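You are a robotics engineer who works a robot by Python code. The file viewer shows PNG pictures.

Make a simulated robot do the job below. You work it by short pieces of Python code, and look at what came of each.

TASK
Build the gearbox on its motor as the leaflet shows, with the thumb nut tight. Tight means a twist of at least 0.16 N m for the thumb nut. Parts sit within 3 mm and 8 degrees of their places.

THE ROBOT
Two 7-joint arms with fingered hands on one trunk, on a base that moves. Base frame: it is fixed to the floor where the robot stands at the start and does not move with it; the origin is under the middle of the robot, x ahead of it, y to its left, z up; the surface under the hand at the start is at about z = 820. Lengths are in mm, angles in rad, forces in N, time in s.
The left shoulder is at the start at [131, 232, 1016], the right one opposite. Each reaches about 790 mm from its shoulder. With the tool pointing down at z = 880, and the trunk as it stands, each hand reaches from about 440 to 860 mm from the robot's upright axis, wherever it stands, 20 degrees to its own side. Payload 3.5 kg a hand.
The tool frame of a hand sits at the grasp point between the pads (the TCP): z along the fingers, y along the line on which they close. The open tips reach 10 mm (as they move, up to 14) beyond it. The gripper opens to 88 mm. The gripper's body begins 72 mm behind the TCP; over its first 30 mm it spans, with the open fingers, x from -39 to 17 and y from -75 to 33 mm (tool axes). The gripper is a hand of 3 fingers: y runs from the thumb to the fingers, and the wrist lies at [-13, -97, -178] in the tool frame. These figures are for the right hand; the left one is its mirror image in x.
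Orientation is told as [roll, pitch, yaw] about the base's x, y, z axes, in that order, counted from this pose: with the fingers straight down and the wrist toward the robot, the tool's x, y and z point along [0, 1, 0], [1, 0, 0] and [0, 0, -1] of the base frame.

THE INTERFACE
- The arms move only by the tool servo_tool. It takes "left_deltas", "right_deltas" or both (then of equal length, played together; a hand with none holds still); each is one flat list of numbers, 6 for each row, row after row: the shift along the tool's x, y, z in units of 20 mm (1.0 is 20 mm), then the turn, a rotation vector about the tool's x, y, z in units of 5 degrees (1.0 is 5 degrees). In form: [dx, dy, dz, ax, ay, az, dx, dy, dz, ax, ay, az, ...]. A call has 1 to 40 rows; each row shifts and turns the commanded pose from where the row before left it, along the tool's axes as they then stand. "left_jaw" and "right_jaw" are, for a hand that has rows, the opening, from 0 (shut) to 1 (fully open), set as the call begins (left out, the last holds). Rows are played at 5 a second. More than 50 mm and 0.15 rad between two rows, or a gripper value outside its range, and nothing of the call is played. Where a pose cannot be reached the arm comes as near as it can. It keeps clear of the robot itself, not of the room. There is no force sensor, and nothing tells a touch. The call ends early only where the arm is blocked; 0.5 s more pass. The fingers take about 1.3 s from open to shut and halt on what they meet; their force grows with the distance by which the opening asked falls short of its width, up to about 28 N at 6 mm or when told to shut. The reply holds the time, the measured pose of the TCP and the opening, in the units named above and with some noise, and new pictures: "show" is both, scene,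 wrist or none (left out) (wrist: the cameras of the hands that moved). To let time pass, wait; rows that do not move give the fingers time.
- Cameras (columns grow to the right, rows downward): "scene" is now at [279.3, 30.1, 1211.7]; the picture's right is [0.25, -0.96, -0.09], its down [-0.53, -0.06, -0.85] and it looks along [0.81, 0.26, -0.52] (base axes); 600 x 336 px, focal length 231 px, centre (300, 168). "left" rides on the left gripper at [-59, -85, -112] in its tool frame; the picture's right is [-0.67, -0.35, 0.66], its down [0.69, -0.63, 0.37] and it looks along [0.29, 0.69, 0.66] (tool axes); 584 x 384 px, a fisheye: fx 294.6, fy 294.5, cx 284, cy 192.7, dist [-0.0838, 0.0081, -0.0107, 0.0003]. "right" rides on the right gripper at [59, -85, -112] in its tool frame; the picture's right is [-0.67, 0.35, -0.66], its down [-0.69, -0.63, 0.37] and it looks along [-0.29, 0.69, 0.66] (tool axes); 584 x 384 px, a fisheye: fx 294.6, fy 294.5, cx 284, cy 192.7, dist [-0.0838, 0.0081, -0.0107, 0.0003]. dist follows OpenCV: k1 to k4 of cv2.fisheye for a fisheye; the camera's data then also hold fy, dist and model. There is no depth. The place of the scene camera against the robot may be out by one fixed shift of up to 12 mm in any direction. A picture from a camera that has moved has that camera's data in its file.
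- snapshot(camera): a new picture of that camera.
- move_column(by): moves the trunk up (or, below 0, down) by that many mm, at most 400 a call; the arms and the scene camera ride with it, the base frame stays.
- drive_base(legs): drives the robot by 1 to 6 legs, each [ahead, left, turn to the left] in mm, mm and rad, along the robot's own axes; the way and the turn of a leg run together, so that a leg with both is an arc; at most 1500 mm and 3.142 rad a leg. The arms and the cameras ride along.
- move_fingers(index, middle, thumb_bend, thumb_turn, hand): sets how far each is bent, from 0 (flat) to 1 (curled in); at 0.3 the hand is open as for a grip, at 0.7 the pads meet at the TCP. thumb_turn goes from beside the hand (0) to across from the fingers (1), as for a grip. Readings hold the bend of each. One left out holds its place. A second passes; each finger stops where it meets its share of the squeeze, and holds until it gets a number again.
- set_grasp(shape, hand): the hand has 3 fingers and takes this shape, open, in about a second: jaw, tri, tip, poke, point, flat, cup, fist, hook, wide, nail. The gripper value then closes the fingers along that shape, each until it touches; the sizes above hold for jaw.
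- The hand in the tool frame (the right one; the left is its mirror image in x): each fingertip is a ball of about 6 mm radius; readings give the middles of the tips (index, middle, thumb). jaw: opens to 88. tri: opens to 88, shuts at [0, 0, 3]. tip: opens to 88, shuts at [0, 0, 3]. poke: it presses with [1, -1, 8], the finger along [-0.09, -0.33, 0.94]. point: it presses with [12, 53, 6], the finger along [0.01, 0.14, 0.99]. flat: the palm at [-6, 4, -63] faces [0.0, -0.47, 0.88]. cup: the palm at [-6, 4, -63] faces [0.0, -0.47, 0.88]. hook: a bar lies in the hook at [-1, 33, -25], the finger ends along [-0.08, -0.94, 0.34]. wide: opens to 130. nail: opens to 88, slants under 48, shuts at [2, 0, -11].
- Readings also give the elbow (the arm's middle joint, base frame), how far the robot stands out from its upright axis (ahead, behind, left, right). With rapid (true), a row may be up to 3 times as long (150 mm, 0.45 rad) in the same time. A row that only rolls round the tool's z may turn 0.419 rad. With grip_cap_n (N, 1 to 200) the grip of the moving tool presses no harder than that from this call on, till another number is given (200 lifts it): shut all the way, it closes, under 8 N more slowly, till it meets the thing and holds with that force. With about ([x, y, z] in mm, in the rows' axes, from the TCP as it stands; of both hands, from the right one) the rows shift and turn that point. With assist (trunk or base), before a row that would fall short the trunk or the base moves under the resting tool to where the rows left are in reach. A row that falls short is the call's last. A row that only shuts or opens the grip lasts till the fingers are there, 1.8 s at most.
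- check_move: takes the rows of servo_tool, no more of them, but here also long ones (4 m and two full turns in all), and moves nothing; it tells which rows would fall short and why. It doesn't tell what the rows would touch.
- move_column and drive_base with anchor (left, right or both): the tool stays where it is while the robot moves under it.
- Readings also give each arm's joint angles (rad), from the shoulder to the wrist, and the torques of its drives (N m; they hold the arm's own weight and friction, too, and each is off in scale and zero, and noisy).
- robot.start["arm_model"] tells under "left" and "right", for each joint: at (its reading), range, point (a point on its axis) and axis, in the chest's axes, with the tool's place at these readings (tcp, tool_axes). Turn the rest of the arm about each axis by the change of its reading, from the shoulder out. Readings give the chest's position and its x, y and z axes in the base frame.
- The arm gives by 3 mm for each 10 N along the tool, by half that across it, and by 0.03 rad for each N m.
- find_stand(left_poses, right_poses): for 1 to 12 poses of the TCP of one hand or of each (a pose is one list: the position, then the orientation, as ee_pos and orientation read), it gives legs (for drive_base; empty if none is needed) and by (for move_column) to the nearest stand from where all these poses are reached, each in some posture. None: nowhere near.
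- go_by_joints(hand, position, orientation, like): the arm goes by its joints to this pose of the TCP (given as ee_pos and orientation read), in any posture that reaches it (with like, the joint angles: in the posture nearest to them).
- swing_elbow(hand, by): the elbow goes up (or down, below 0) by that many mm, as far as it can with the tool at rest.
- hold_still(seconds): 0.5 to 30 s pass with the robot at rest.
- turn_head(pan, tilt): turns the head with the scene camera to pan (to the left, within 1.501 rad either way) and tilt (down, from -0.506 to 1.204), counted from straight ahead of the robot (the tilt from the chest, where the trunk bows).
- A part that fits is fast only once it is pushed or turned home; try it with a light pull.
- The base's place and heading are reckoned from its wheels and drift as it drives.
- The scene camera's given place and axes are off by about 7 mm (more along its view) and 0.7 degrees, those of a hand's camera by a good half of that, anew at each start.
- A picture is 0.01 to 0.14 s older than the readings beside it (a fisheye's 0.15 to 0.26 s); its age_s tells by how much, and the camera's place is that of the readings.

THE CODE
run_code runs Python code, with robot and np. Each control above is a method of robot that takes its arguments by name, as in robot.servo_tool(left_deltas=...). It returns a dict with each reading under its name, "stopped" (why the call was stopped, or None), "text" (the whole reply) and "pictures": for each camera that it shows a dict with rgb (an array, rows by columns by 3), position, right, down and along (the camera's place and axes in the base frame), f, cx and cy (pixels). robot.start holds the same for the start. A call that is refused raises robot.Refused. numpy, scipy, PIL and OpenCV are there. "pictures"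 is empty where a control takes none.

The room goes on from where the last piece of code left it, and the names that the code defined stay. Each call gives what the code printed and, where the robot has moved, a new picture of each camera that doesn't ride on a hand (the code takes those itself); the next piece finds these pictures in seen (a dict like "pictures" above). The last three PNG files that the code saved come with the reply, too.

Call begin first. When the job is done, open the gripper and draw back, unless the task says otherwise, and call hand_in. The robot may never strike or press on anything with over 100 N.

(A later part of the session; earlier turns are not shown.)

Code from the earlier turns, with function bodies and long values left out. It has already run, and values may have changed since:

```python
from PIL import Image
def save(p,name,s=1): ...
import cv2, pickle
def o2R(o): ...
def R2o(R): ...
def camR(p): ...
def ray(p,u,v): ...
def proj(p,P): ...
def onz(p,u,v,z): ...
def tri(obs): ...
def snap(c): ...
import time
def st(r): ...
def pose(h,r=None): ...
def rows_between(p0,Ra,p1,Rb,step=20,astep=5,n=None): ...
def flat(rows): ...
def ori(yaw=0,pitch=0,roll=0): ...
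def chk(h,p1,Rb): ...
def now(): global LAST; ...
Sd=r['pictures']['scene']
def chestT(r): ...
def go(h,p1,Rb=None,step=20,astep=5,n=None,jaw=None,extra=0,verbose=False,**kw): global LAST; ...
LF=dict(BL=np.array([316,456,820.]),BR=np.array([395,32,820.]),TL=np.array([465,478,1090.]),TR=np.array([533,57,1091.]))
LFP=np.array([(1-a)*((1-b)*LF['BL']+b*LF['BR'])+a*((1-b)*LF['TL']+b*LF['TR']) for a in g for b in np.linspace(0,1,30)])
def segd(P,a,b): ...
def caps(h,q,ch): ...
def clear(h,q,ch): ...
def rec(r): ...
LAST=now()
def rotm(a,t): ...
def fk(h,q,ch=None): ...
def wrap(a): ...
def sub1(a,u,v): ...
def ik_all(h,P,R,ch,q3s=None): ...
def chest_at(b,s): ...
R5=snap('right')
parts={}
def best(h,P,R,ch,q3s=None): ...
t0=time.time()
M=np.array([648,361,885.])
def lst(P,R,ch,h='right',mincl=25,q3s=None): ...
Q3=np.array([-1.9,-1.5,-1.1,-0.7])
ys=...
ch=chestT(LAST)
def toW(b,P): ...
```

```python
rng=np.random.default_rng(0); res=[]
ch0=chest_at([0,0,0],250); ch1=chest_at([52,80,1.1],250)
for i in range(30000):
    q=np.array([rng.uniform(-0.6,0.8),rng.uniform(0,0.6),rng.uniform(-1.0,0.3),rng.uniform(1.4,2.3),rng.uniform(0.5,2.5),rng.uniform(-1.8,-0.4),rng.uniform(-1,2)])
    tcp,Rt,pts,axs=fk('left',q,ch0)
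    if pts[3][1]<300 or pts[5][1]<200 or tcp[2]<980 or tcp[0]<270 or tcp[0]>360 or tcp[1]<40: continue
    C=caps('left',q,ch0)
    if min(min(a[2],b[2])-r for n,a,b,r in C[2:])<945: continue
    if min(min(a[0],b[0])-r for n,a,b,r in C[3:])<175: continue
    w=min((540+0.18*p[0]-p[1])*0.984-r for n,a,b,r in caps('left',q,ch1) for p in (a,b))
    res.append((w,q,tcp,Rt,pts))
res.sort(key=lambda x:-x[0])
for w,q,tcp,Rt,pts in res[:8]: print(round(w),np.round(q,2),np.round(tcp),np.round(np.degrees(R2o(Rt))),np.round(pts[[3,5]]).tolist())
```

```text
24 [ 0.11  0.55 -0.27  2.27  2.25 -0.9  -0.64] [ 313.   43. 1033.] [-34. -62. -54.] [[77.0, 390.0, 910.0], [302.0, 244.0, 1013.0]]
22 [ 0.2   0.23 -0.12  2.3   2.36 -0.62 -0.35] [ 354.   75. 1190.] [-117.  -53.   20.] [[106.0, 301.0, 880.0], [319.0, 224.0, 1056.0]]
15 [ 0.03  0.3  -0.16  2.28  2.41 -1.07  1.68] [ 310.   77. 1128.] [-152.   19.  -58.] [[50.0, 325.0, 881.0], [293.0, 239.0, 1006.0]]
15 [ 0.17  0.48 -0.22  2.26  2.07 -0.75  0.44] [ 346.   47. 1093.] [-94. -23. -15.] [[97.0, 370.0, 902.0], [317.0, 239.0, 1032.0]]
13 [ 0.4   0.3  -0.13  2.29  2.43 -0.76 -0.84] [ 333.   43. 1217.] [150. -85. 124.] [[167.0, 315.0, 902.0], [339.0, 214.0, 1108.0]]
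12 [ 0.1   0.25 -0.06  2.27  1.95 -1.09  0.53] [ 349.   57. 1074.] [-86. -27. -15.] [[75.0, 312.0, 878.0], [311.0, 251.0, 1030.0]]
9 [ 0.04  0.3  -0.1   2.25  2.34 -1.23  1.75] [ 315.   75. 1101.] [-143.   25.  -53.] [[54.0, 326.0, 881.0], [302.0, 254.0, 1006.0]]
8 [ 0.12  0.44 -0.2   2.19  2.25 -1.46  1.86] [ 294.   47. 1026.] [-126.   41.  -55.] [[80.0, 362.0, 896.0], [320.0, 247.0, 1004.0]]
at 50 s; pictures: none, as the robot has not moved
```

```python
TZ=815
def clear2(h,q,ch,b):
    out={}; C=caps(h,q,ch); Rz=rotm(np.array([0,0,1.]),b[2])
    out['leaf']=min(segd(LFP,a,b_)-r for n,a,b_,r in C)
    P=np.array([a+(b_-a)*t for n,a,b_,r in C for t in np.linspace(0,1,6)]); rr=np.array([r for n,a,b_,r in C for t in range(6)])
    out['wall']=((540+0.18*P[:,0]-P[:,1])*0.984-rr).min()
    dx=np.maximum(355-(0.9845*P[:,0]+0.175*P[:,1]),0); dz=np.maximum(P[:,2]-TZ,0)
    out['table']=(np.hypot(dx,dz)-rr).min()
    Q=(P-[b[0],b[1],0])@Rz
    d=np.stack([np.maximum(np.abs(Q[:,0])-180,0),np.maximum(np.abs(Q[:,1])-165,0),np.maximum(Q[:,2]-920,0)],1)
    out['col']=(np.linalg.norm(d,axis=1)-rr).min()
    return {k:round(v) for k,v in out.items()}
LAST=now(); ch=chestT(LAST); q0=np.array(LAST['left_joint angles'])
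WP=[q0,[1.35,0.7,-0.3,1.6,1.7,-1.8,0.9],[0.9,0.45,-0.15,2.1,1.9,-1.4,0.8],[0.3,0.35,-0.05,2.25,1.9,-1.2,0.8],[-0.3,0.4,0.05,2.25,1.9,-1.2,0.8],[-0.75,0.45,0.1,2.0,1.7,-1.2,0.8],[-0.7,0.45,0.1,1.4,1.5,-1.0,0.8],[-0.25,0.35,0.1,0.7,1.5,-0.9,0.8]]
WP=[np.array(w,float) for w in WP]
for a,b in zip(WP[:-1],WP[1:]):
    cl=[clear2('left',a+(b-a)*t,ch,[0,0,0]) for t in np.linspace(0,1,6)]
    tcp,Rt,pts,_=fk('left',b,ch)
    print(np.round(tcp),np.round(pts[[3,5]]).tolist(),{k:min(c[k] for c in cl) for k in cl[0]})
print(clear2('left',WP[-1],chest_at([52,80,1.1],280),[52,80,1.1]), [clear2('left',WP[-1],chest_at([0,0,hd],280),[0,0,hd])['wall'] for hd in (0,.3,.6,.9)])
```

```text
[ 574.   98. 1224.] [[341.0, 350.0, 1153.0], [475.0, 208.0, 1363.0]] {'leaf': 76, 'wall': 141, 'table': 244, 'col': 212}
[ 389.   -7. 1193.] [[292.0, 325.0, 1006.0], [391.0, 191.0, 1240.0]] {'leaf': 70, 'wall': 187, 'table': 132, 'col': 138}
[ 363.   50. 1094.] [[135.0, 335.0, 898.0], [339.0, 251.0, 1081.0]] {'leaf': 71, 'wall': 165, 'table': 89, 'col': 95}
[300. 143. 924.] [[-54.0, 357.0, 909.0], [228.0, 330.0, 953.0]] {'leaf': 44, 'wall': 110, 'table': 73, 'col': 58}
[136. 254. 727.] [[-175.0, 354.0, 986.0], [75.0, 401.0, 853.0]] {'leaf': 35, 'wall': 92, 'table': 3, 'col': 25}
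[  8. 367. 573.] [[-163.0, 357.0, 976.0], [-23.0, 463.0, 749.0]] {'leaf': 175, 'wall': 22, 'table': 113, 'col': 64}
[ 62. 358. 464.] [[-40.0, 345.0, 899.0], [30.0, 452.0, 642.0]] {'leaf': 254, 'wall': 20, 'table': 144, 'col': 103}
{'leaf': 553, 'wall': 82, 'table': 494, 'col': 111} [44, 29, 54, 106]
at 50 s; pictures: scene
```

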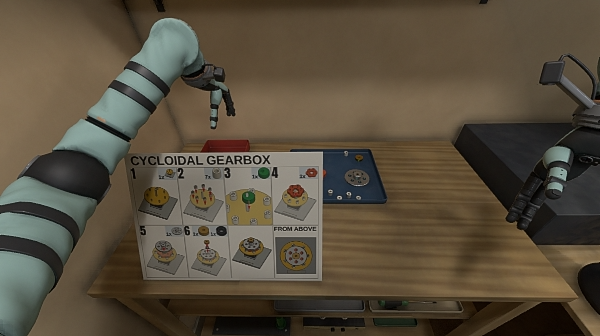

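```python
print('back skirting',onz(R5,230,364,0),onz(R5,320,372,0),'bin',onz(R5,362,354,0),'cab',onz(R5,410,345,0))
r=robot.turn_head(pan=1.5,tilt=1.0); save(r['pictures']['scene'],'a.png',1.5); Se=r['pictures']['scene']
r=robot.turn_head(pan=-1.5,tilt=1.0); save(r['pictures']['scene'],'b.png',1.5); Sf=r['pictures']['scene']
LAST=robot.turn_head(pan=0.3,tilt=0.6)
```

```text
back skirting [-1743.772  -241.709     0.   ] [-1649.163 -1000.897     0.   ] bin [-1305.392 -1239.661     0.   ] cab [-1168.037 -1629.598     0.   ]
at 57 s; pictures: scene, a.png, b.png
```

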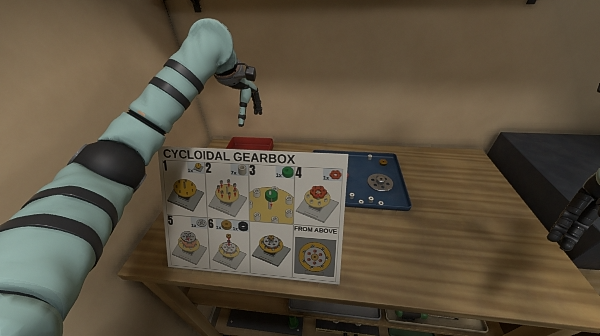

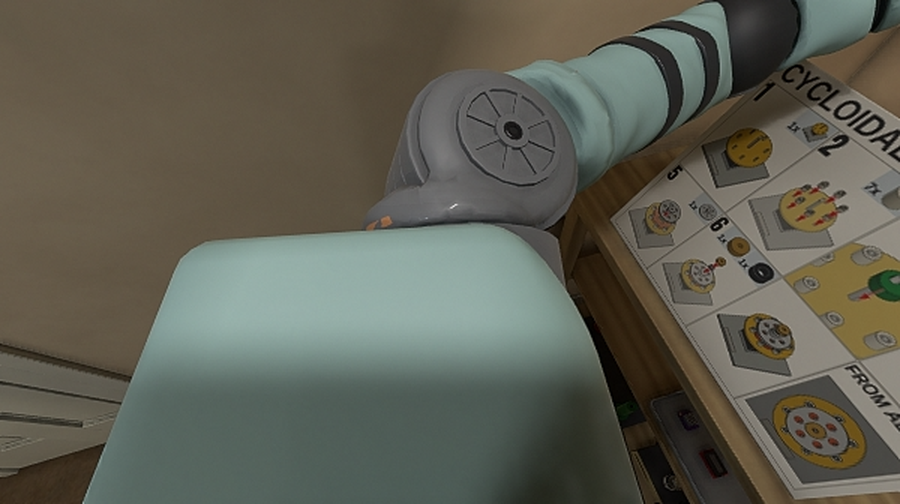

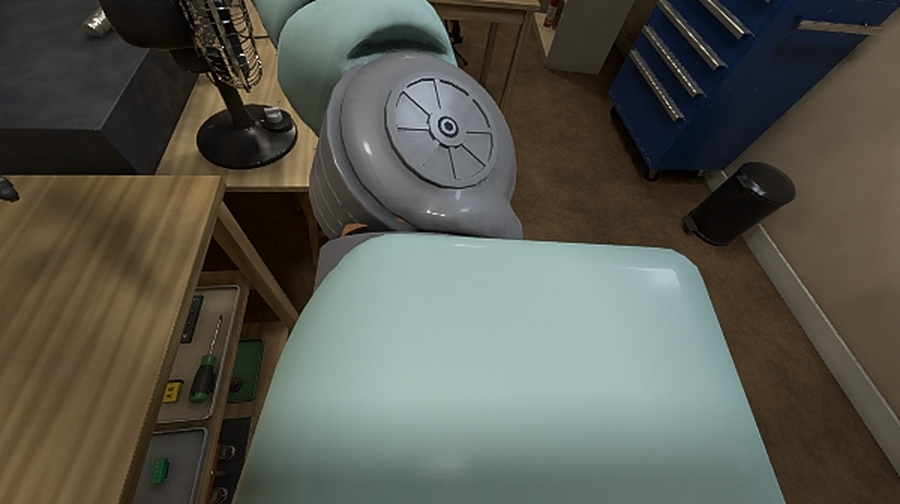

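```python
go('left',[610,250,1220],ori(0,0),verbose=True); print(clear2('left',LAST['left_joint angles'],chestT(LAST),[0,0,0]))
print(chk('right',[560,-200,1200],ori(-20,0))['text'])
go('right',[560,-200,1200],ori(-20,0),verbose=True); st(LAST); print(LAST['stands out'])
```

```text
left at [ 613.   251.7 1220. ] err [3.  1.7 0. ] ang [ 0.058 -0.114  0.287] elb [328.9, 383.8, 1215.3]
{'leaf': 129, 'wall': 153, 'table': 335, 'col': 216}
every row is in reach
right fingertips at the last pose, as now bent (base frame): [[606.0, -214.0, 1199.0], [602.0, -227.0, 1198.0], [511.0, -184.0, 1200.0]]
right at [ 557.1 -201.6 1201.4] err [-2.9 -1.6  1.4] ang [ 0.286  0.444 -0.512] elb [251.5, -382.0, 1380.7]
left [612.0, 253.7, 1220.4] [0.001, -0.002, 0.005] w 87.7 elb [327.0, 381.4, 1213.3] q [1.515, 0.901, -0.487, 1.347, 1.765, -2.196, 1.295]
right [557.1, -201.6, 1201.4] [0.002, 0.009, -0.358] w 87.4 elb [251.5, -382.0, 1380.7] q [2.328, 1.126, -1.862, 1.655, -1.998, 1.552, -2.29]
t 63.7 stopped None base [-1.9, -1.7, 0.001] trunk [-250.0, 205.0] chest [7.5, 1.3, 1171.4] [0.9933, -0.0001, -0.1156]
[676.0, 230.0, 462.0, 456.0]
at 64 s; pictures: scene
```

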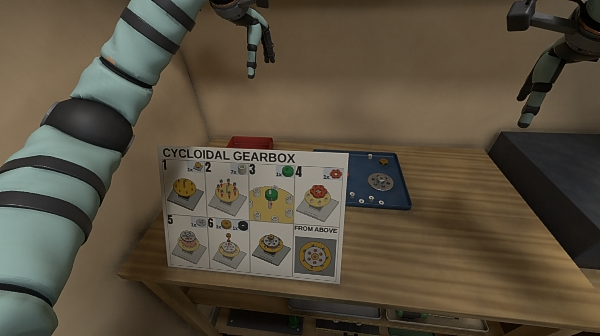

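```python
assert LAST['left_ee_pos'][2]>1200 and LAST['left_elbow'][1]<450 and LAST['right_elbow'][1]>-430
LAST=robot.drive_base(legs=[[-330,-110,0]]); st(LAST)
LAST=robot.turn_head(pan=0.2,tilt=0.55); Sg=LAST['pictures']['scene']; save(Sg,'a.png',2)
```

```text
left [276.1, 146.2, 1220.0] [0.002, -0.001, 0.017] w 87.7 elb [-8.6, 272.3, 1213.4] q [1.515, 0.899, -0.487, 1.346, 1.763, -2.194, 1.293]
right [226.4, -308.8, 1201.3] [0.003, 0.008, -0.345] w 87.4 elb [-77.2, -488.3, 1380.1] q [2.327, 1.126, -1.861, 1.655, -1.997, 1.55, -2.292]
t 66.5 stopped None base [-335.2, -111.2, 0.011] trunk [-250.0, 205.0] chest [-325.0, -110.9, 1174.0] [0.9933, 0.0116, -0.1148]
at 68 s; pictures: scene, a.png
```

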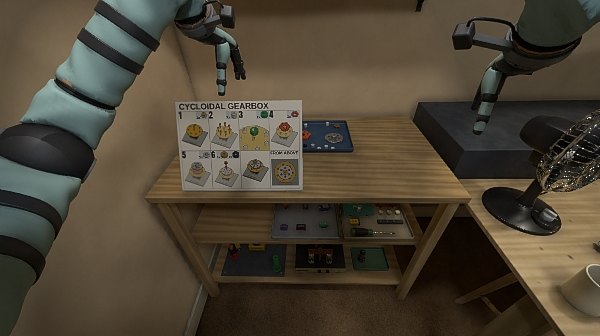

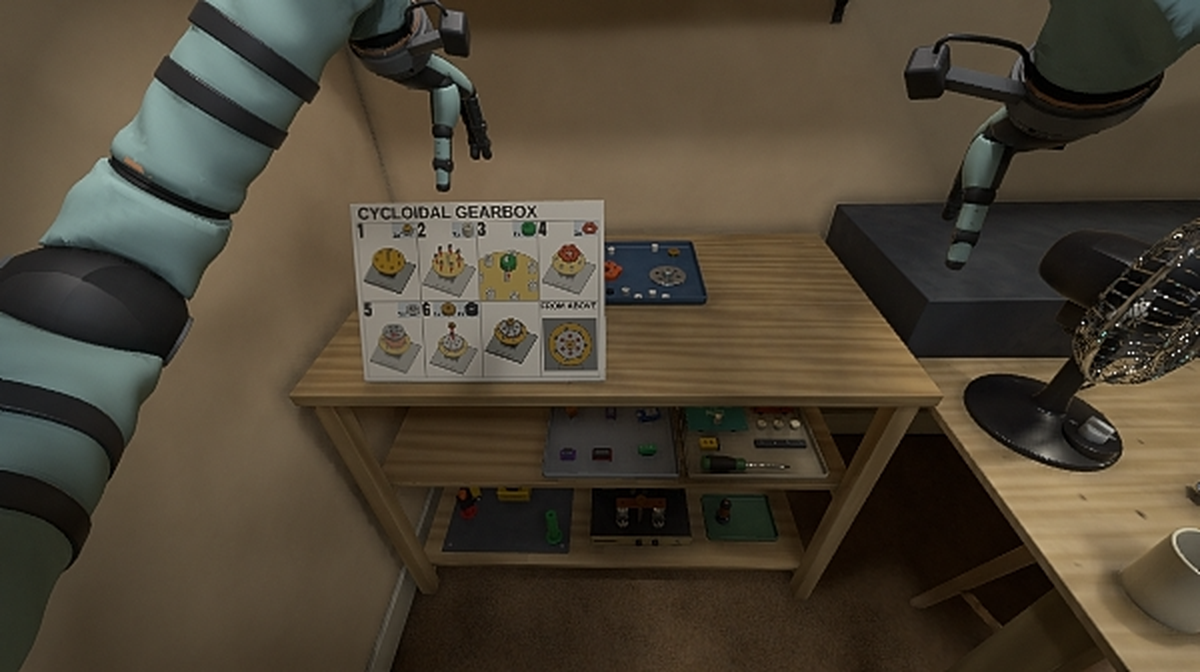

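```python
def lfp(a,b): return (1-a)*((1-b)*LF['BL']+b*LF['BR'])+a*((1-b)*LF['TL']+b*LF['TR'])
ln=np.cross(LF['BR']-LF['BL'],LF['TL']-LF['BL']); ln/=np.linalg.norm(ln); print(ln)
def sample(p,P,order=cv2.INTER_CUBIC):
    uv=proj(p,P).astype(np.float32); return cv2.remap(p['rgb'],uv[...,0],uv[...,1],order,borderMode=cv2.BORDER_CONSTANT)
def plane_view(p,c,ex,ey,w,h,s):
    xs=(np.arange(int(w*s))+0.5)/s-w/2; ys=(np.arange(int(h*s))+0.5)/s-h/2
    X,Y=np.meshgrid(xs,ys); return sample(p,np.array(c)+X[...,None]*np.array(ex)+Y[...,None]*np.array(ey))
ex=(LF['BR']-LF['BL']); ex/=np.linalg.norm(ex); ey=-np.cross(ln,ex); ey*=-np.sign(ey[2])
Rv=ori(10,-37); LP=[]
for a,b in [(0.62,0.62),(0.3,0.45)]:
    c=lfp(a,b); cam=c+ln*195; P=cam+Rv@np.array([59,85,112.])
    print(P,chk('left',P,Rv)['text'][:120])
    go('left',P,Rv,jaw=0.0,verbose=True); print(clear2('left',LAST['left_joint angles'],chestT(LAST),LAST['robot x, y, heading']))
    now(); p=snap('left'); LP.append(p)
    Image.fromarray(plane_view(p,c,ex,ey,260,170,6)).save('v%d.png'%len(LP))
```

```text
[-0.859 -0.16   0.487]
[ 408.676  258.311 1044.437] every row is in reach
left fingertips at the last pose, as now bent (base frame): [[448.0, 259.0, 1073.0], [447.0, 273.0
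left at [ 408.1  256.6 1045.9] err [-0.576 -1.711  1.463] ang [-0.143  0.02   0.038] elb [-51.5, 298.7, 1067.7]
{'leaf': 27, 'wall': 167, 'table': 192, 'col': 195}
[350.309 322.603 957.788] every row is in reach
left fingertips at the last pose, as now bent (base frame): [[351.0, 318.0, 954.0], [350.0, 333.0,
left at [350.4 323.6 956.5] err [ 0.091  0.997 -1.288] ang [-0.143  0.02   0.038] elb [-122.5, 339.9, 1023.6]
{'leaf': 25, 'wall': 114, 'table': 102, 'col': 191}
at 75 s; pictures: scene, v1.png, v2.png
```

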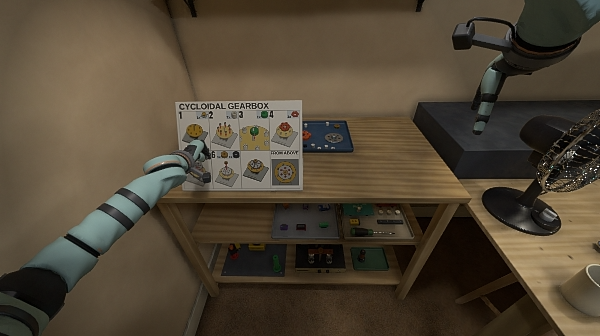

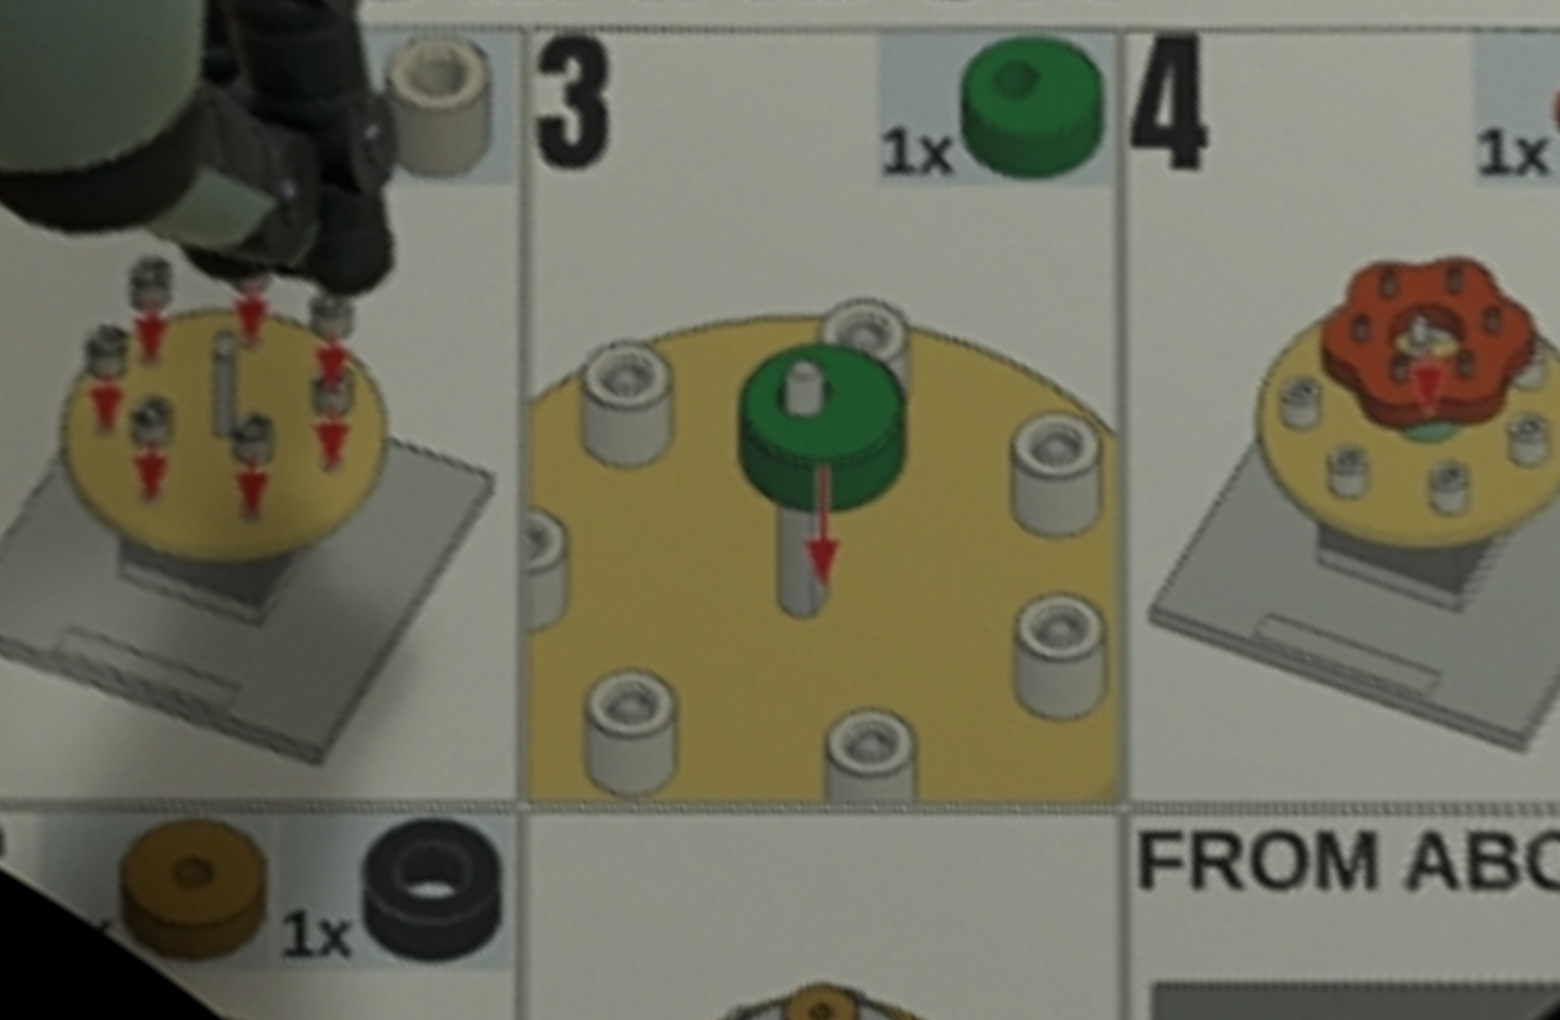

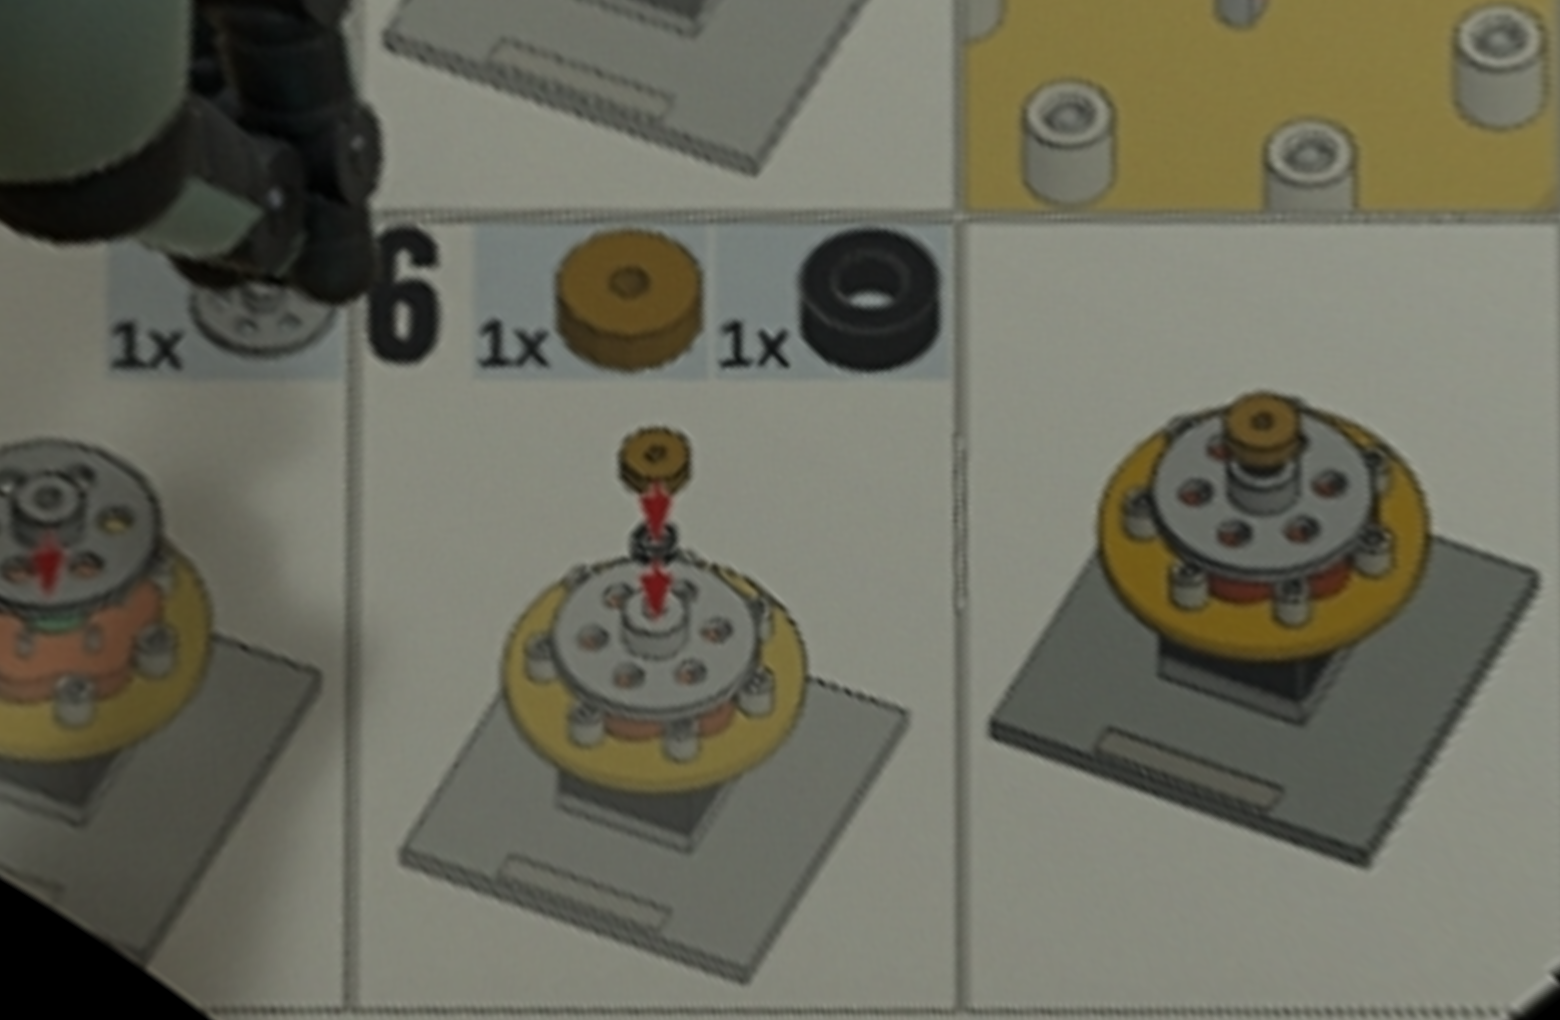

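```python
for a,b in [(0.28,0.82),(0.4,0.2)]:
    c=lfp(a,b); cam=c+ln*(195 if b>0.5 else 215); P=cam+Rv@np.array([59,85,112.])
    print(P,chk('left',P,Rv)['text'][:30])
    go('left',P,Rv,jaw=0.0,verbose=True); print(clear2('left',LAST['left_joint angles'],chestT(LAST),LAST['robot x, y, heading']))
    now(); p=snap('left'); LP.append(p)
    Image.fromarray(plane_view(p,c,ex,ey,200,170,6)).save('v%d.png'%len(LP))
```

```text
[375.519 165.567 952.482] every row is in reach
left fin
left at [375.4 166.3 953.5] err [-0.119  0.733  1.018] ang [ 0.466 -0.281  0.052] elb [-77.2, 246.8, 983.6]
{'leaf': 25, 'wall': 215, 'table': 99, 'col': 140}
[328.891 427.438 994.471] every row is in reach
left fin
left at [328.5 426.7 992.7] err [-0.391 -0.738 -1.771] ang [0.243 0.204 0.004] elb [-145.3, 386.2, 1090.9]
{'leaf': 46, 'wall': 64, 'table': 137, 'col': 203}
at 84 s; pictures: scene, v3.png, v4.png
```

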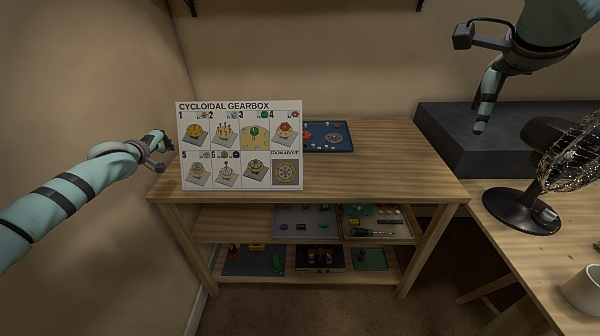

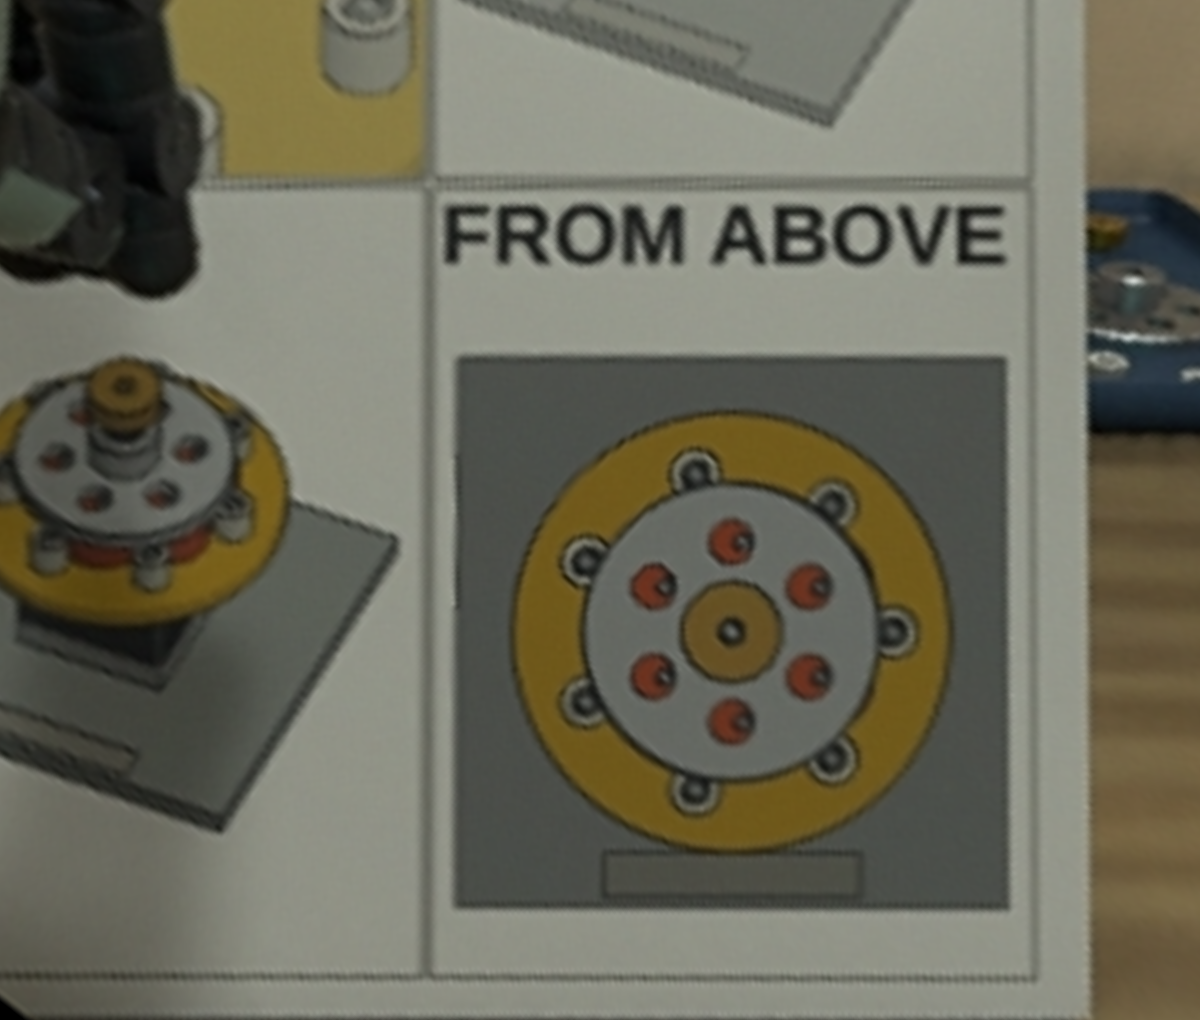

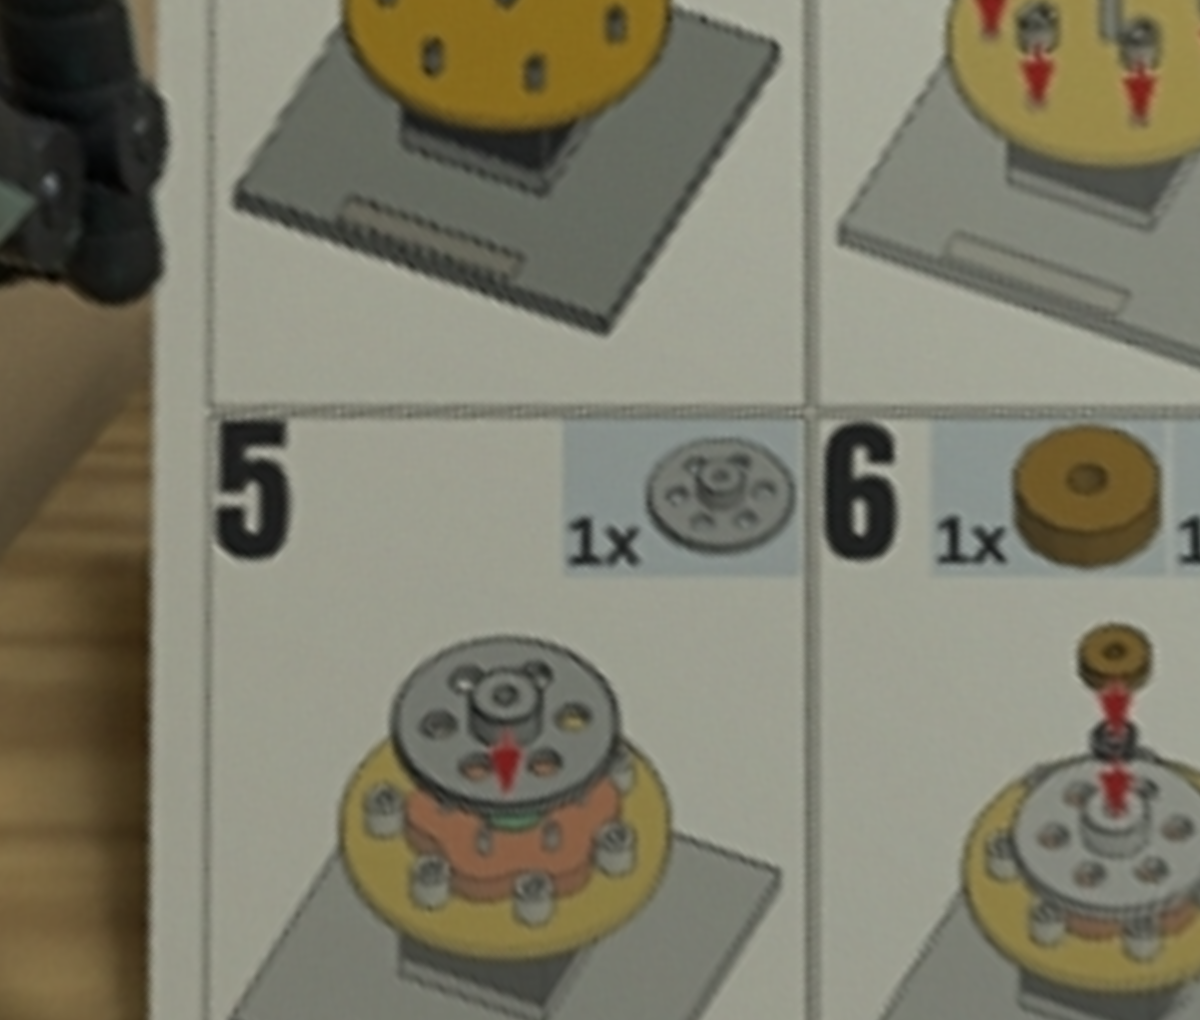

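```python
go('left',[220,250,1000],Rv,verbose=True)
now(); ch=chestT(LAST); B=LAST['robot x, y, heading']; q0=np.array(LAST['left_joint angles']); print(q0)
WP=[q0,[0.3,0.35,-0.1,1.5,1.7,-1.0,0.8],[0.1,0.3,-0.1,1.0,1.6,-0.8,0.8],[-0.15,0.22,-0.1,0.6,1.5,-0.7,0.8]]
WP=[np.array(w,float) for w in WP]
for a,b in zip(WP[:-1],WP[1:]):
    cl=[clear2('left',a+(b-a)*t,ch,B) for t in np.linspace(0,1,6)]
    tcp,Rt,pts,_=fk('left',b,ch)
    print(np.round(tcp-[B[0],B[1],0]),np.round(pts[[3,5]]-[B[0],B[1],0]).tolist(),{k:min(c[k] for c in cl) for k in cl[0]})
print(clear2('left',WP[-1],chest_at([52,80,1.1],280),[52,80,1.1]))
```

```text
left at [ 219.7  249.5 1000.4] err [-0.3 -0.5  0.4] ang [-0.333  0.045 -0.386] elb [-203.7, 371.2, 1009.4]
[ 0.319  0.976 -0.159  2.087  0.436 -1.157  1.258]
[514. 133. 843.] [[132.0, 336.0, 896.0], [417.0, 305.0, 890.0]] {'leaf': 116, 'wall': 69, 'table': 82, 'col': 94}
[393. 226. 580.] [[68.0, 327.0, 880.0], [290.0, 354.0, 700.0]] {'leaf': 148, 'wall': 212, 'table': 110, 'col': 85}
[ 89. 248. 432.] [[-12.0, 304.0, 878.0], [55.0, 351.0, 603.0]] {'leaf': 316, 'wall': 195, 'table': 231, 'col': 44}
{'leaf': 507, 'wall': 121, 'table': 389, 'col': 43}
at 88 s; pictures: scene
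```

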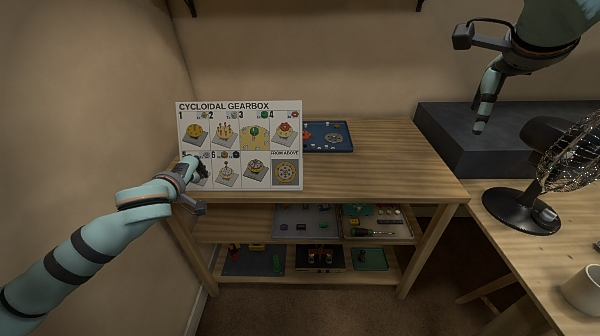

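```python
def gq(h,q):
    global LAST
    tcp,Rt,_,_=fk(h,q,chestT(LAST))
    LAST=robot.go_by_joints(hand=h,position=[float(x) for x in tcp],orientation=[float(x) for x in R2o(Rt)],like=[float(x) for x in q])
    print(LAST['stopped'],np.array(LAST[h+'_joint angles']),LAST[h+'_ee_pos'],clear2(h,LAST[h+'_joint angles'],chestT(LAST),LAST['robot x, y, heading']))
for q in WP[1:3]+[np.array([-0.15,0.22,-0.1,0.6,1.5,-0.4,0.8])]:
    gq('left',q)
st(LAST); print(LAST['stands out'])
```

```text
None [ 0.291  0.387 -0.138  1.524  1.717 -0.958  0.805] [179.0, 20.2, 843.2] {'leaf': 152, 'wall': 205, 'table': 114, 'col': 101}
None [ 0.086  0.309 -0.115  1.026  1.6   -0.789  0.806] [58.6, 113.8, 579.9] {'leaf': 318, 'wall': 211, 'table': 232, 'col': 85}
None [-0.173  0.206 -0.065  0.635  1.443 -0.412  0.826] [-213.9, 179.3, 421.2] {'leaf': 566, 'wall': 198, 'table': 480, 'col': 64}
left [-213.9, 179.3, 421.2] [-0.241, 0.879, 1.752] w 0.2 elb [-352.0, 189.7, 882.3] q [-0.173, 0.206, -0.065, 0.635, 1.443, -0.412, 0.826]
right [229.0, -309.6, 1200.2] [0.002, 0.008, -0.345] w 87.4 elb [-71.5, -488.0, 1381.6] q [2.32, 1.121, -1.861, 1.642, -1.995, 1.545, -2.295]
t 91.9 stopped None base [-335.0, -111.1, 0.011] trunk [-250.0, 205.0] chest [-327.4, -111.6, 1173.3] [0.9935, 0.0115, -0.1134]
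[618.0, 246.0, 405.0, 456.0]
at 92 s; pictures: scene
```

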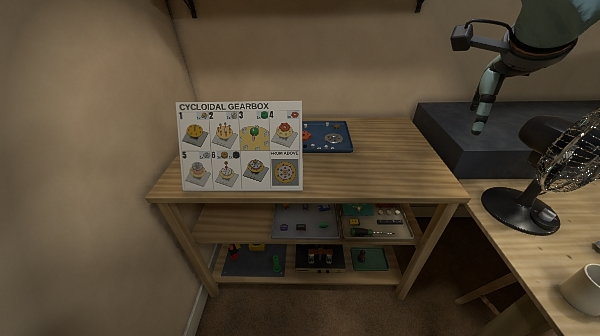

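```python
nt=np.array([0.9845,0.175,0])
for a,b in [((382,165),(400,283)),((378,173),(401,299)),((208,203),(214,296)),((485,102),(471,199)),((79,167),(145,198)),((173,177),(193,241)),((412,135),(421,243))]:
    X,e=tri([(Sd,*a),(Sg,*b)]); print(X,'n.x=%.0f'%(X@nt),np.abs(e).max())
def bestb(P,R,ch):
    b=(-999,0,0)
    for q,mg in ik_all('right',P,R,ch,np.array([-2.2,-1.9,-1.6])):
        if mg<0.1 or q[3]<0.45 or q[5]<0 or abs(q[4])>1.6: continue
        v=min(clear('right',q,ch).values())
        if v>b[0]: b=(v,round(float(q[5]),2),round(float(q[3]),2))
    return b
for nb,by,hd,s in [(65,80,1.1,280),(95,80,1.1,280),(95,50,1.1,280),(95,80,1.0,280),(95,50,1.0,260),(95,50,1.2,280),(95,50,1.1,320),(95,20,1.1,280)]:
    bx=(nb-0.175*by)/0.9845; ch=chest_at([bx,by,hd],s)
    print(round(bx),by,hd,s,[bestb(M,ori(y),ch) for y in (100,120,140,160)],'|',[bestb(parts[n]*[1,1,0]+[0,0,815],ori(y),ch) for n,y in (('r1',70),('r2',55),('r3',40),('nut',40))])
```

```text
[ 476.055 -440.413  194.97 ] n.x=392 0.6
[ 490.428 -488.649   -3.032] n.x=397 0.3
[309.309 567.605 -43.25 ] n.x=404 0.1
[ 446.898 -502.145  836.528] n.x=352 0.5
[270.862 576.037 810.29 ] n.x=367 0.6
[327.294 519.844 490.829] n.x=413 3.3
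[ 502.984 -459.309  507.193] n.x=415 1.4
52 80 1.1 280 [(84, 0.42, 1.41), (87, 0.81, 1.21), (71, 1.21, 0.96), (44, 1.62, 0.66)] | [(22, 0.76, 0.68), (60, 0.58, 0.82), (56, 0.74, 0.49), (89, 0.72, 0.68)]
82 80 1.1 280 [(98, 0.3, 1.55), (92, 0.67, 1.36), (82, 1.05, 1.15), (68, 1.41, 0.93)] | [(55, 0.61, 0.98), (81, 0.41, 1.08), (86, 0.53, 0.88), (104, 0.6, 0.98)]
88 50 1.1 280 [(96, 0.3, 1.48), (88, 0.69, 1.29), (76, 1.08, 1.06), (56, 1.48, 0.79)] | [(66, 0.5, 0.99), (97, 0.34, 1.12), (107, 0.42, 0.97), (125, 0.48, 1.08)]
82 80 1.0 280 [(92, 0.34, 1.45), (87, 0.73, 1.25), (73, 1.13, 1.01), (51, 1.54, 0.72)] | [(55, 0.58, 0.9), (89, 0.4, 1.03), (100, 0.48, 0.84), (122, 0.5, 0.97)]
88 50 1.0 260 [(84, 0.36, 1.43), (74, 0.74, 1.23), (59, 1.15, 0.98), (34, 1.59, 0.67)] | [(68, 0.52, 1.0), (103, 0.34, 1.14), (118, 0.37, 1.02), (137, 0.39, 1.13)]
88 50 1.2 280 [(98, 0.26, 1.57), (92, 0.64, 1.39), (83, 1.01, 1.19), (70, 1.37, 0.96)] | [(63, 0.48, 1.06), (86, 0.39, 1.16), (91, 0.51, 0.99), (105, 0.62, 1.08)]
88 50 1.1 320 [(97, 0.31, 1.34), (104, 0.71, 1.14), (86, 1.13, 0.87), (44, 1.62, 0.46)] | [(64, 0.57, 0.76), (102, 0.38, 0.94), (113, 0.46, 0.77), (136, 0.5, 0.91)]
93 20 1.1 280 [(95, 0.32, 1.39), (84, 0.71, 1.19), (68, 1.13, 0.93), (37, 1.59, 0.58)] | [(78, 0.47, 0.98), (112, 0.27, 1.14), (128, 0.32, 1.04), (145, 0.38, 1.16)]
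at 92 s; pictures: none, as the robot has not moved
```

```python
LAST=robot.drive_base(legs=[[0,0,1.14]]); st(LAST)
LAST=robot.move_column(by=30); now(); st(LAST)
BF=[80,55,1.15]; chF=chest_at(BF,280)
for P,y in (([720,0,1080],90),([700,-40,1100],100)):
  for q,mg in ik_all('right',P,ori(y),chF,np.array([-1.9])):
    print(np.round(q,2),mg,clear2('right',q,chF,BF),fk('right',q,chF)[2][3])
```

```text
left [-548.2, 117.7, 421.0] [-0.237, 0.877, 2.893] w 0.2 elb [-613.9, -4.2, 879.5] q [-0.171, 0.208, -0.066, 0.634, 1.442, -0.41, 0.827]
right [79.1, 316.3, 1200.6] [0.001, 0.008, 0.797] w 87.4 elb [116.7, -35.6, 1378.9] q [2.321, 1.122, -1.862, 1.646, -1.997, 1.548, -2.293]
t 95.0 stopped None base [-333.3, -109.0, 1.146] trunk [-250.0, 205.0] chest [-330.1, -106.7, 1174.7] [0.403, 0.9082, -0.1134]
left [-548.3, 118.2, 451.6] [-0.239, 0.877, 2.894] w 0.2 elb [-603.6, -7.1, 908.9] q [-0.169, 0.15, 0.117, 0.606, 1.311, -0.478, 0.801]
right [79.3, 316.3, 1230.0] [0.001, 0.008, 0.797] w 87.4 elb [114.1, -33.3, 1401.7] q [2.229, 1.101, -1.791, 1.606, -2.037, 1.576, -2.321]
t 96.5 stopped None base [-333.3, -109.0, 1.146] trunk [-280.0, 175.0] chest [-333.7, -115.5, 1204.7] [0.4042, 0.9109, -0.0834]
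at 97 s; pictures: scene
```

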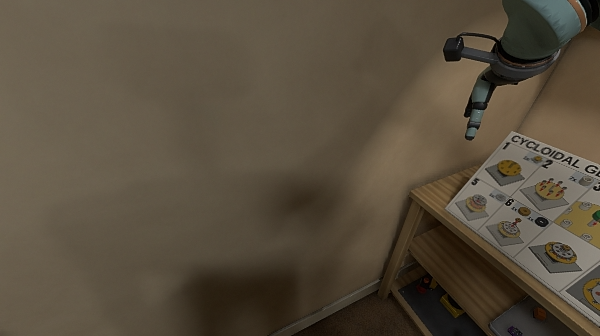

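```python
for P,y in (([720,0,1080],90),([720,0,1130],90),([700,-20,1130],100)):
  print(P)
  for q,mg in ik_all('right',P,ori(y),chF):
    if q[5]>0 and q[2]<-1.2: print(np.round(q,2),round(mg,2),clear2('right',q,chF,BF),fk('right',q,chF)[2][3])
```

```text
[720, 0, 1080]
[ 1.46  2.51 -1.8   1.7  -0.95  1.23  1.55] 0.06 {'leaf': 169, 'wall': 516, 'table': 247, 'col': 245} [ 481.216 -223.039 1316.063]
[ 0.89  2.47 -1.6   1.71 -0.42  1.09  1.25] 0.1 {'leaf': 169, 'wall': 522, 'table': 247, 'col': 236} [ 485.883 -176.903 1381.189]
[ 0.34  2.49 -1.4   1.71  0.05  1.14  0.88] 0.08 {'leaf': 169, 'wall': 531, 'table': 247, 'col': 232} [ 495.915 -113.232 1419.708]
[720, 0, 1130]
[ 1.28  2.52 -1.6   1.67 -0.87  1.33  1.52] 0.04 {'leaf': 173, 'wall': 518, 'table': 297, 'col': 242} [ 473.098 -214.298 1344.647]
[700, -20, 1130]
at 97 s; pictures: none, as the robot has not moved
```

```python
cands=[(q,mg) for q,mg in ik_all('right',[680,230,1170],ori(105),chF) if q[5]>0 and q[2]<-1.2]
for q,mg in cands: print(np.round(q,2),round(mg,2),clear2('right',q,chF,BF),fk('right',q,chF)[2][3])
qH=min(cands,key=lambda c:abs(c[0][2]+1.8))[0]
q0=np.array(LAST['right_joint angles']); ch=chestT(LAST); B=LAST['robot x, y, heading']
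for t in np.linspace(0,1,9):
    q=q0+(qH-q0)*t; print(np.round(fk('right',q,ch)[0]),clear2('right',q,ch,B))
```

```text
[ 2.68  2.04 -2.4   1.64 -1.44  1.49  2.04] 0.17 {'leaf': 159, 'wall': 358, 'table': 337, 'col': 263} [ 585.156 -108.057 1287.241]
[ 2.44  2.02 -2.2   1.65 -1.38  1.45  2.03] 0.37 {'leaf': 161, 'wall': 358, 'table': 337, 'col': 260} [ 583.471 -108.937 1295.244]
[ 2.22  2.01 -2.    1.66 -1.34  1.43  2.03] 0.55 {'leaf': 161, 'wall': 358, 'table': 337, 'col': 257} [ 582.167 -109.374 1300.781]
[ 2.    2.01 -1.8   1.66 -1.3   1.41  2.02] 0.56 {'leaf': 161, 'wall': 358, 'table': 337, 'col': 254} [ 580.991 -109.552 1305.251]
[ 1.78  2.01 -1.6   1.66 -1.26  1.39  2.02] 0.56 {'leaf': 160, 'wall': 358, 'table': 337, 'col': 250} [ 579.802 -109.554 1309.245]
[ 1.57  2.01 -1.4   1.66 -1.22  1.37  2.01] 0.56 {'leaf': 160, 'wall': 358, 'table': 337, 'col': 247} [ 578.49  -109.397 1313.145]
[  77.  311. 1233.] {'leaf': 374, 'wall': 192, 'table': 438, 'col': 259}
[ 105.  304. 1233.] {'leaf': 339, 'wall': 217, 'table': 416, 'col': 258}
[ 143.  292. 1234.] {'leaf': 309, 'wall': 240, 'table': 395, 'col': 258}
[ 187.  269. 1232.] {'leaf': 286, 'wall': 260, 'table': 375, 'col': 257}
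[ 228.  233. 1223.] {'leaf': 273, 'wall': 307, 'table': 360, 'col': 257}
[ 259.  187. 1207.] {'leaf': 253, 'wall': 375, 'table': 350, 'col': 256}
[ 274.  139. 1190.] {'leaf': 224, 'wall': 405, 'table': 346, 'col': 256}
[ 274.   94. 1176.] {'leaf': 226, 'wall': 428, 'table': 347, 'col': 256}
[ 265.   60. 1172.] {'leaf': 253, 'wall': 452, 'table': 350, 'col': 255}
at 97 s; pictures: none, as the robot has not moved
```

```python
qH=np.array([1.9,2.0,-1.75,1.66,-1.25,1.39,2.0])
for t in (0.35,0.7,1.0): gq('right',q0+(qH-q0)*t)
def drive_to(x,y,hd):
    global LAST
    b=LAST['robot x, y, heading']; d=rotm(np.array([0,0,1.]),-b[2])@np.array([x-b[0],y-b[1],0])
    LAST=robot.drive_base(legs=[[float(d[0]),float(d[1]),float(hd-b[2])]]); st(LAST)
print(LAST['right_ee_pos'])
assert LAST['right_ee_pos'][2]>1155
drive_to(-40,30,1.146)
LAST=robot.turn_head(pan=-1.0,tilt=0.8); Sh=LAST['pictures']['scene']; save(Sh,'a.png',2)
```

```text
None [ 2.091  1.436 -1.724  1.646 -1.791  1.546 -0.81 ] [176.1, 274.7, 1221.4] {'leaf': 291, 'wall': 257, 'table': 372, 'col': 256}
None [ 1.888  1.751 -1.628  1.66  -1.51   1.47   0.702] [267.7, 158.3, 1177.9] {'leaf': 226, 'wall': 401, 'table': 336, 'col': 254}
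None [ 1.749  2.018 -1.599  1.676 -1.23   1.386  1.997] [263.9, 57.0, 1160.7] {'leaf': 252, 'wall': 459, 'table': 342, 'col': 252}
[263.9, 57.0, 1160.7]
left [-260.3, 260.1, 452.6] [-0.239, 0.873, 2.899] w 0.2 elb [-316.0, 135.5, 907.2] q [-0.162, 0.152, 0.126, 0.588, 1.333, -0.478, 0.771]
right [554.6, 203.4, 1159.9] [0.032, 0.005, 1.847] w 88.0 elb [454.7, -135.1, 1310.6] q [1.751, 2.025, -1.593, 1.688, -1.236, 1.388, 2.005]
t 105.0 stopped None base [-41.8, 29.3, 1.162] trunk [-281.0, 174.0] chest [-39.7, 28.4, 1205.2] [0.3999, 0.9126, -0.0853]
at 107 s; pictures: scene, a.png
```

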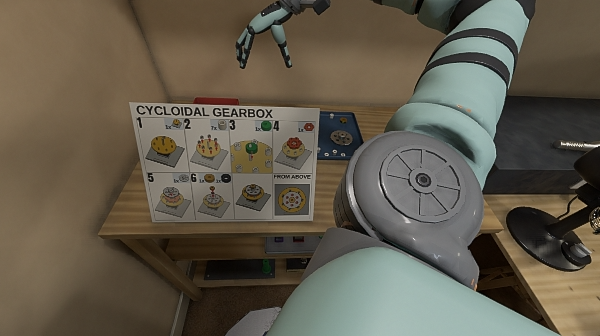

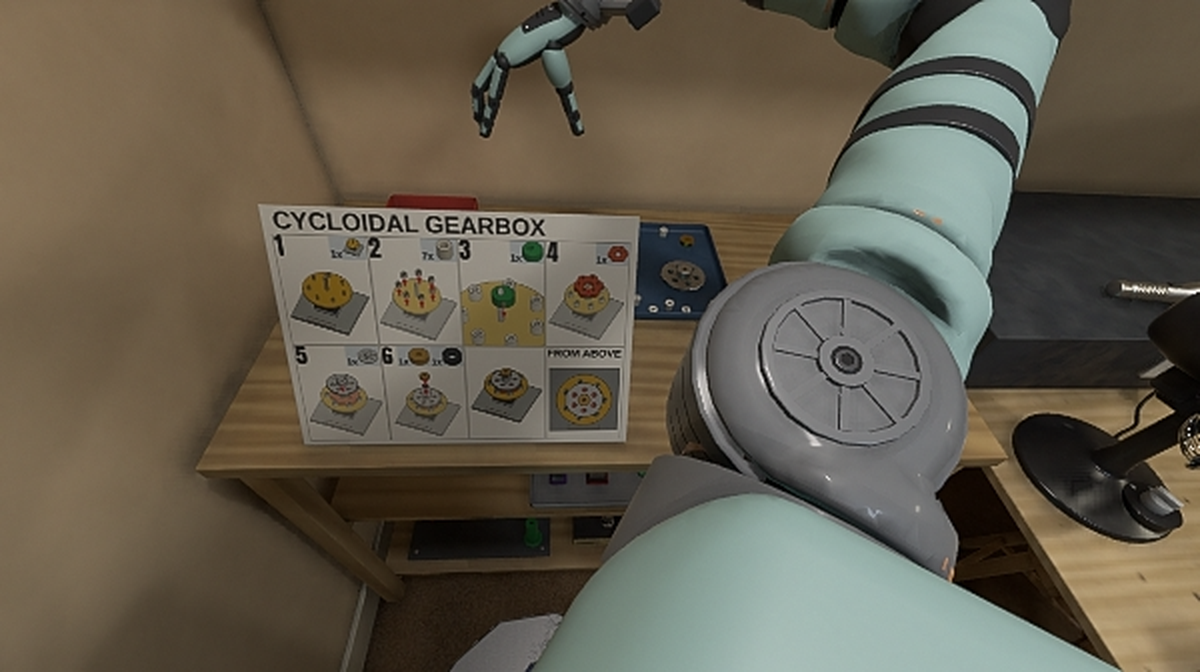

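```python
for n,(u,v),z in [('table corner L',(98,235),820),('table corner R',(503,229),820),('BL',(152,221.5),820),('BR',(313,221),820),('TL',(129,102),1090),('TR',(319.5,108),1090)]:
    X=onz(Sh,u,v,z); print(n,X,'%.0f'%(X@nt))
print('before', onz(Sd,79,167,820),onz(Sd,485,102,820),onz(Sd,127,148,820),onz(Sd,287,122,820),onz(Sd,22,9,1090))
```

```text
table corner L [243.948 575.73  820.   ] 341
table corner R [ 471.396 -497.145  820.   ] 377
BL [303.168 469.912 820.   ] 381
BR [388.538  49.531 820.   ] 391
TL [ 444.098  492.741 1090.   ] 523
TR [ 530.371   81.728 1090.   ] 536
before [267.824 564.856 820.   ] [ 458.519 -518.807  820.   ] [320.061 453.896 820.   ] [396.088  35.45  820.   ] [ 462.738  471.037 1090.   ]
at 107 s; pictures: none, as the robot has not moved
```

```python
drive_to(72,68,1.162); now(); st(LAST)
LAST=robot.turn_head(pan=-0.9,tilt=0.75); Si=LAST['pictures']['scene']; save(Si,'a.png',2)
p=snap('right'); save(p,'b.png',2); Ra=p
```

```text
left [-145.0, 298.6, 451.5] [-0.242, 0.875, 2.898] w 0.2 elb [-197.8, 175.5, 906.5] q [-0.161, 0.15, 0.122, 0.586, 1.326, -0.476, 0.778]
right [666.7, 242.0, 1159.7] [0.028, 0.007, 1.848] w 88.0 elb [569.0, -93.0, 1313.5] q [1.749, 2.016, -1.599, 1.676, -1.232, 1.386, 1.998]
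t 108.6 stopped None base [70.5, 68.0, 1.156] trunk [-281.0, 174.0] chest [70.1, 65.7, 1205.6] [0.399, 0.9133, -0.0821]
left [-145.2, 298.4, 451.4] [-0.242, 0.875, 2.898] w 0.2 elb [-197.8, 175.5, 906.5] q [-0.161, 0.15, 0.122, 0.586, 1.326, -0.475, 0.778]
right [666.9, 241.5, 1159.4] [0.028, 0.007, 1.848] w 88.0 elb [567.9, -97.2, 1313.3] q [1.747, 2.016, -1.599, 1.674, -1.23, 1.386, 1.995]
t 109.1 stopped None base [70.3, 67.9, 1.156] trunk [-281.0, 174.0] chest [69.7, 65.5, 1205.6] [0.399, 0.9133, -0.082]
at 110 s; pictures: scene, a.png, b.png
```

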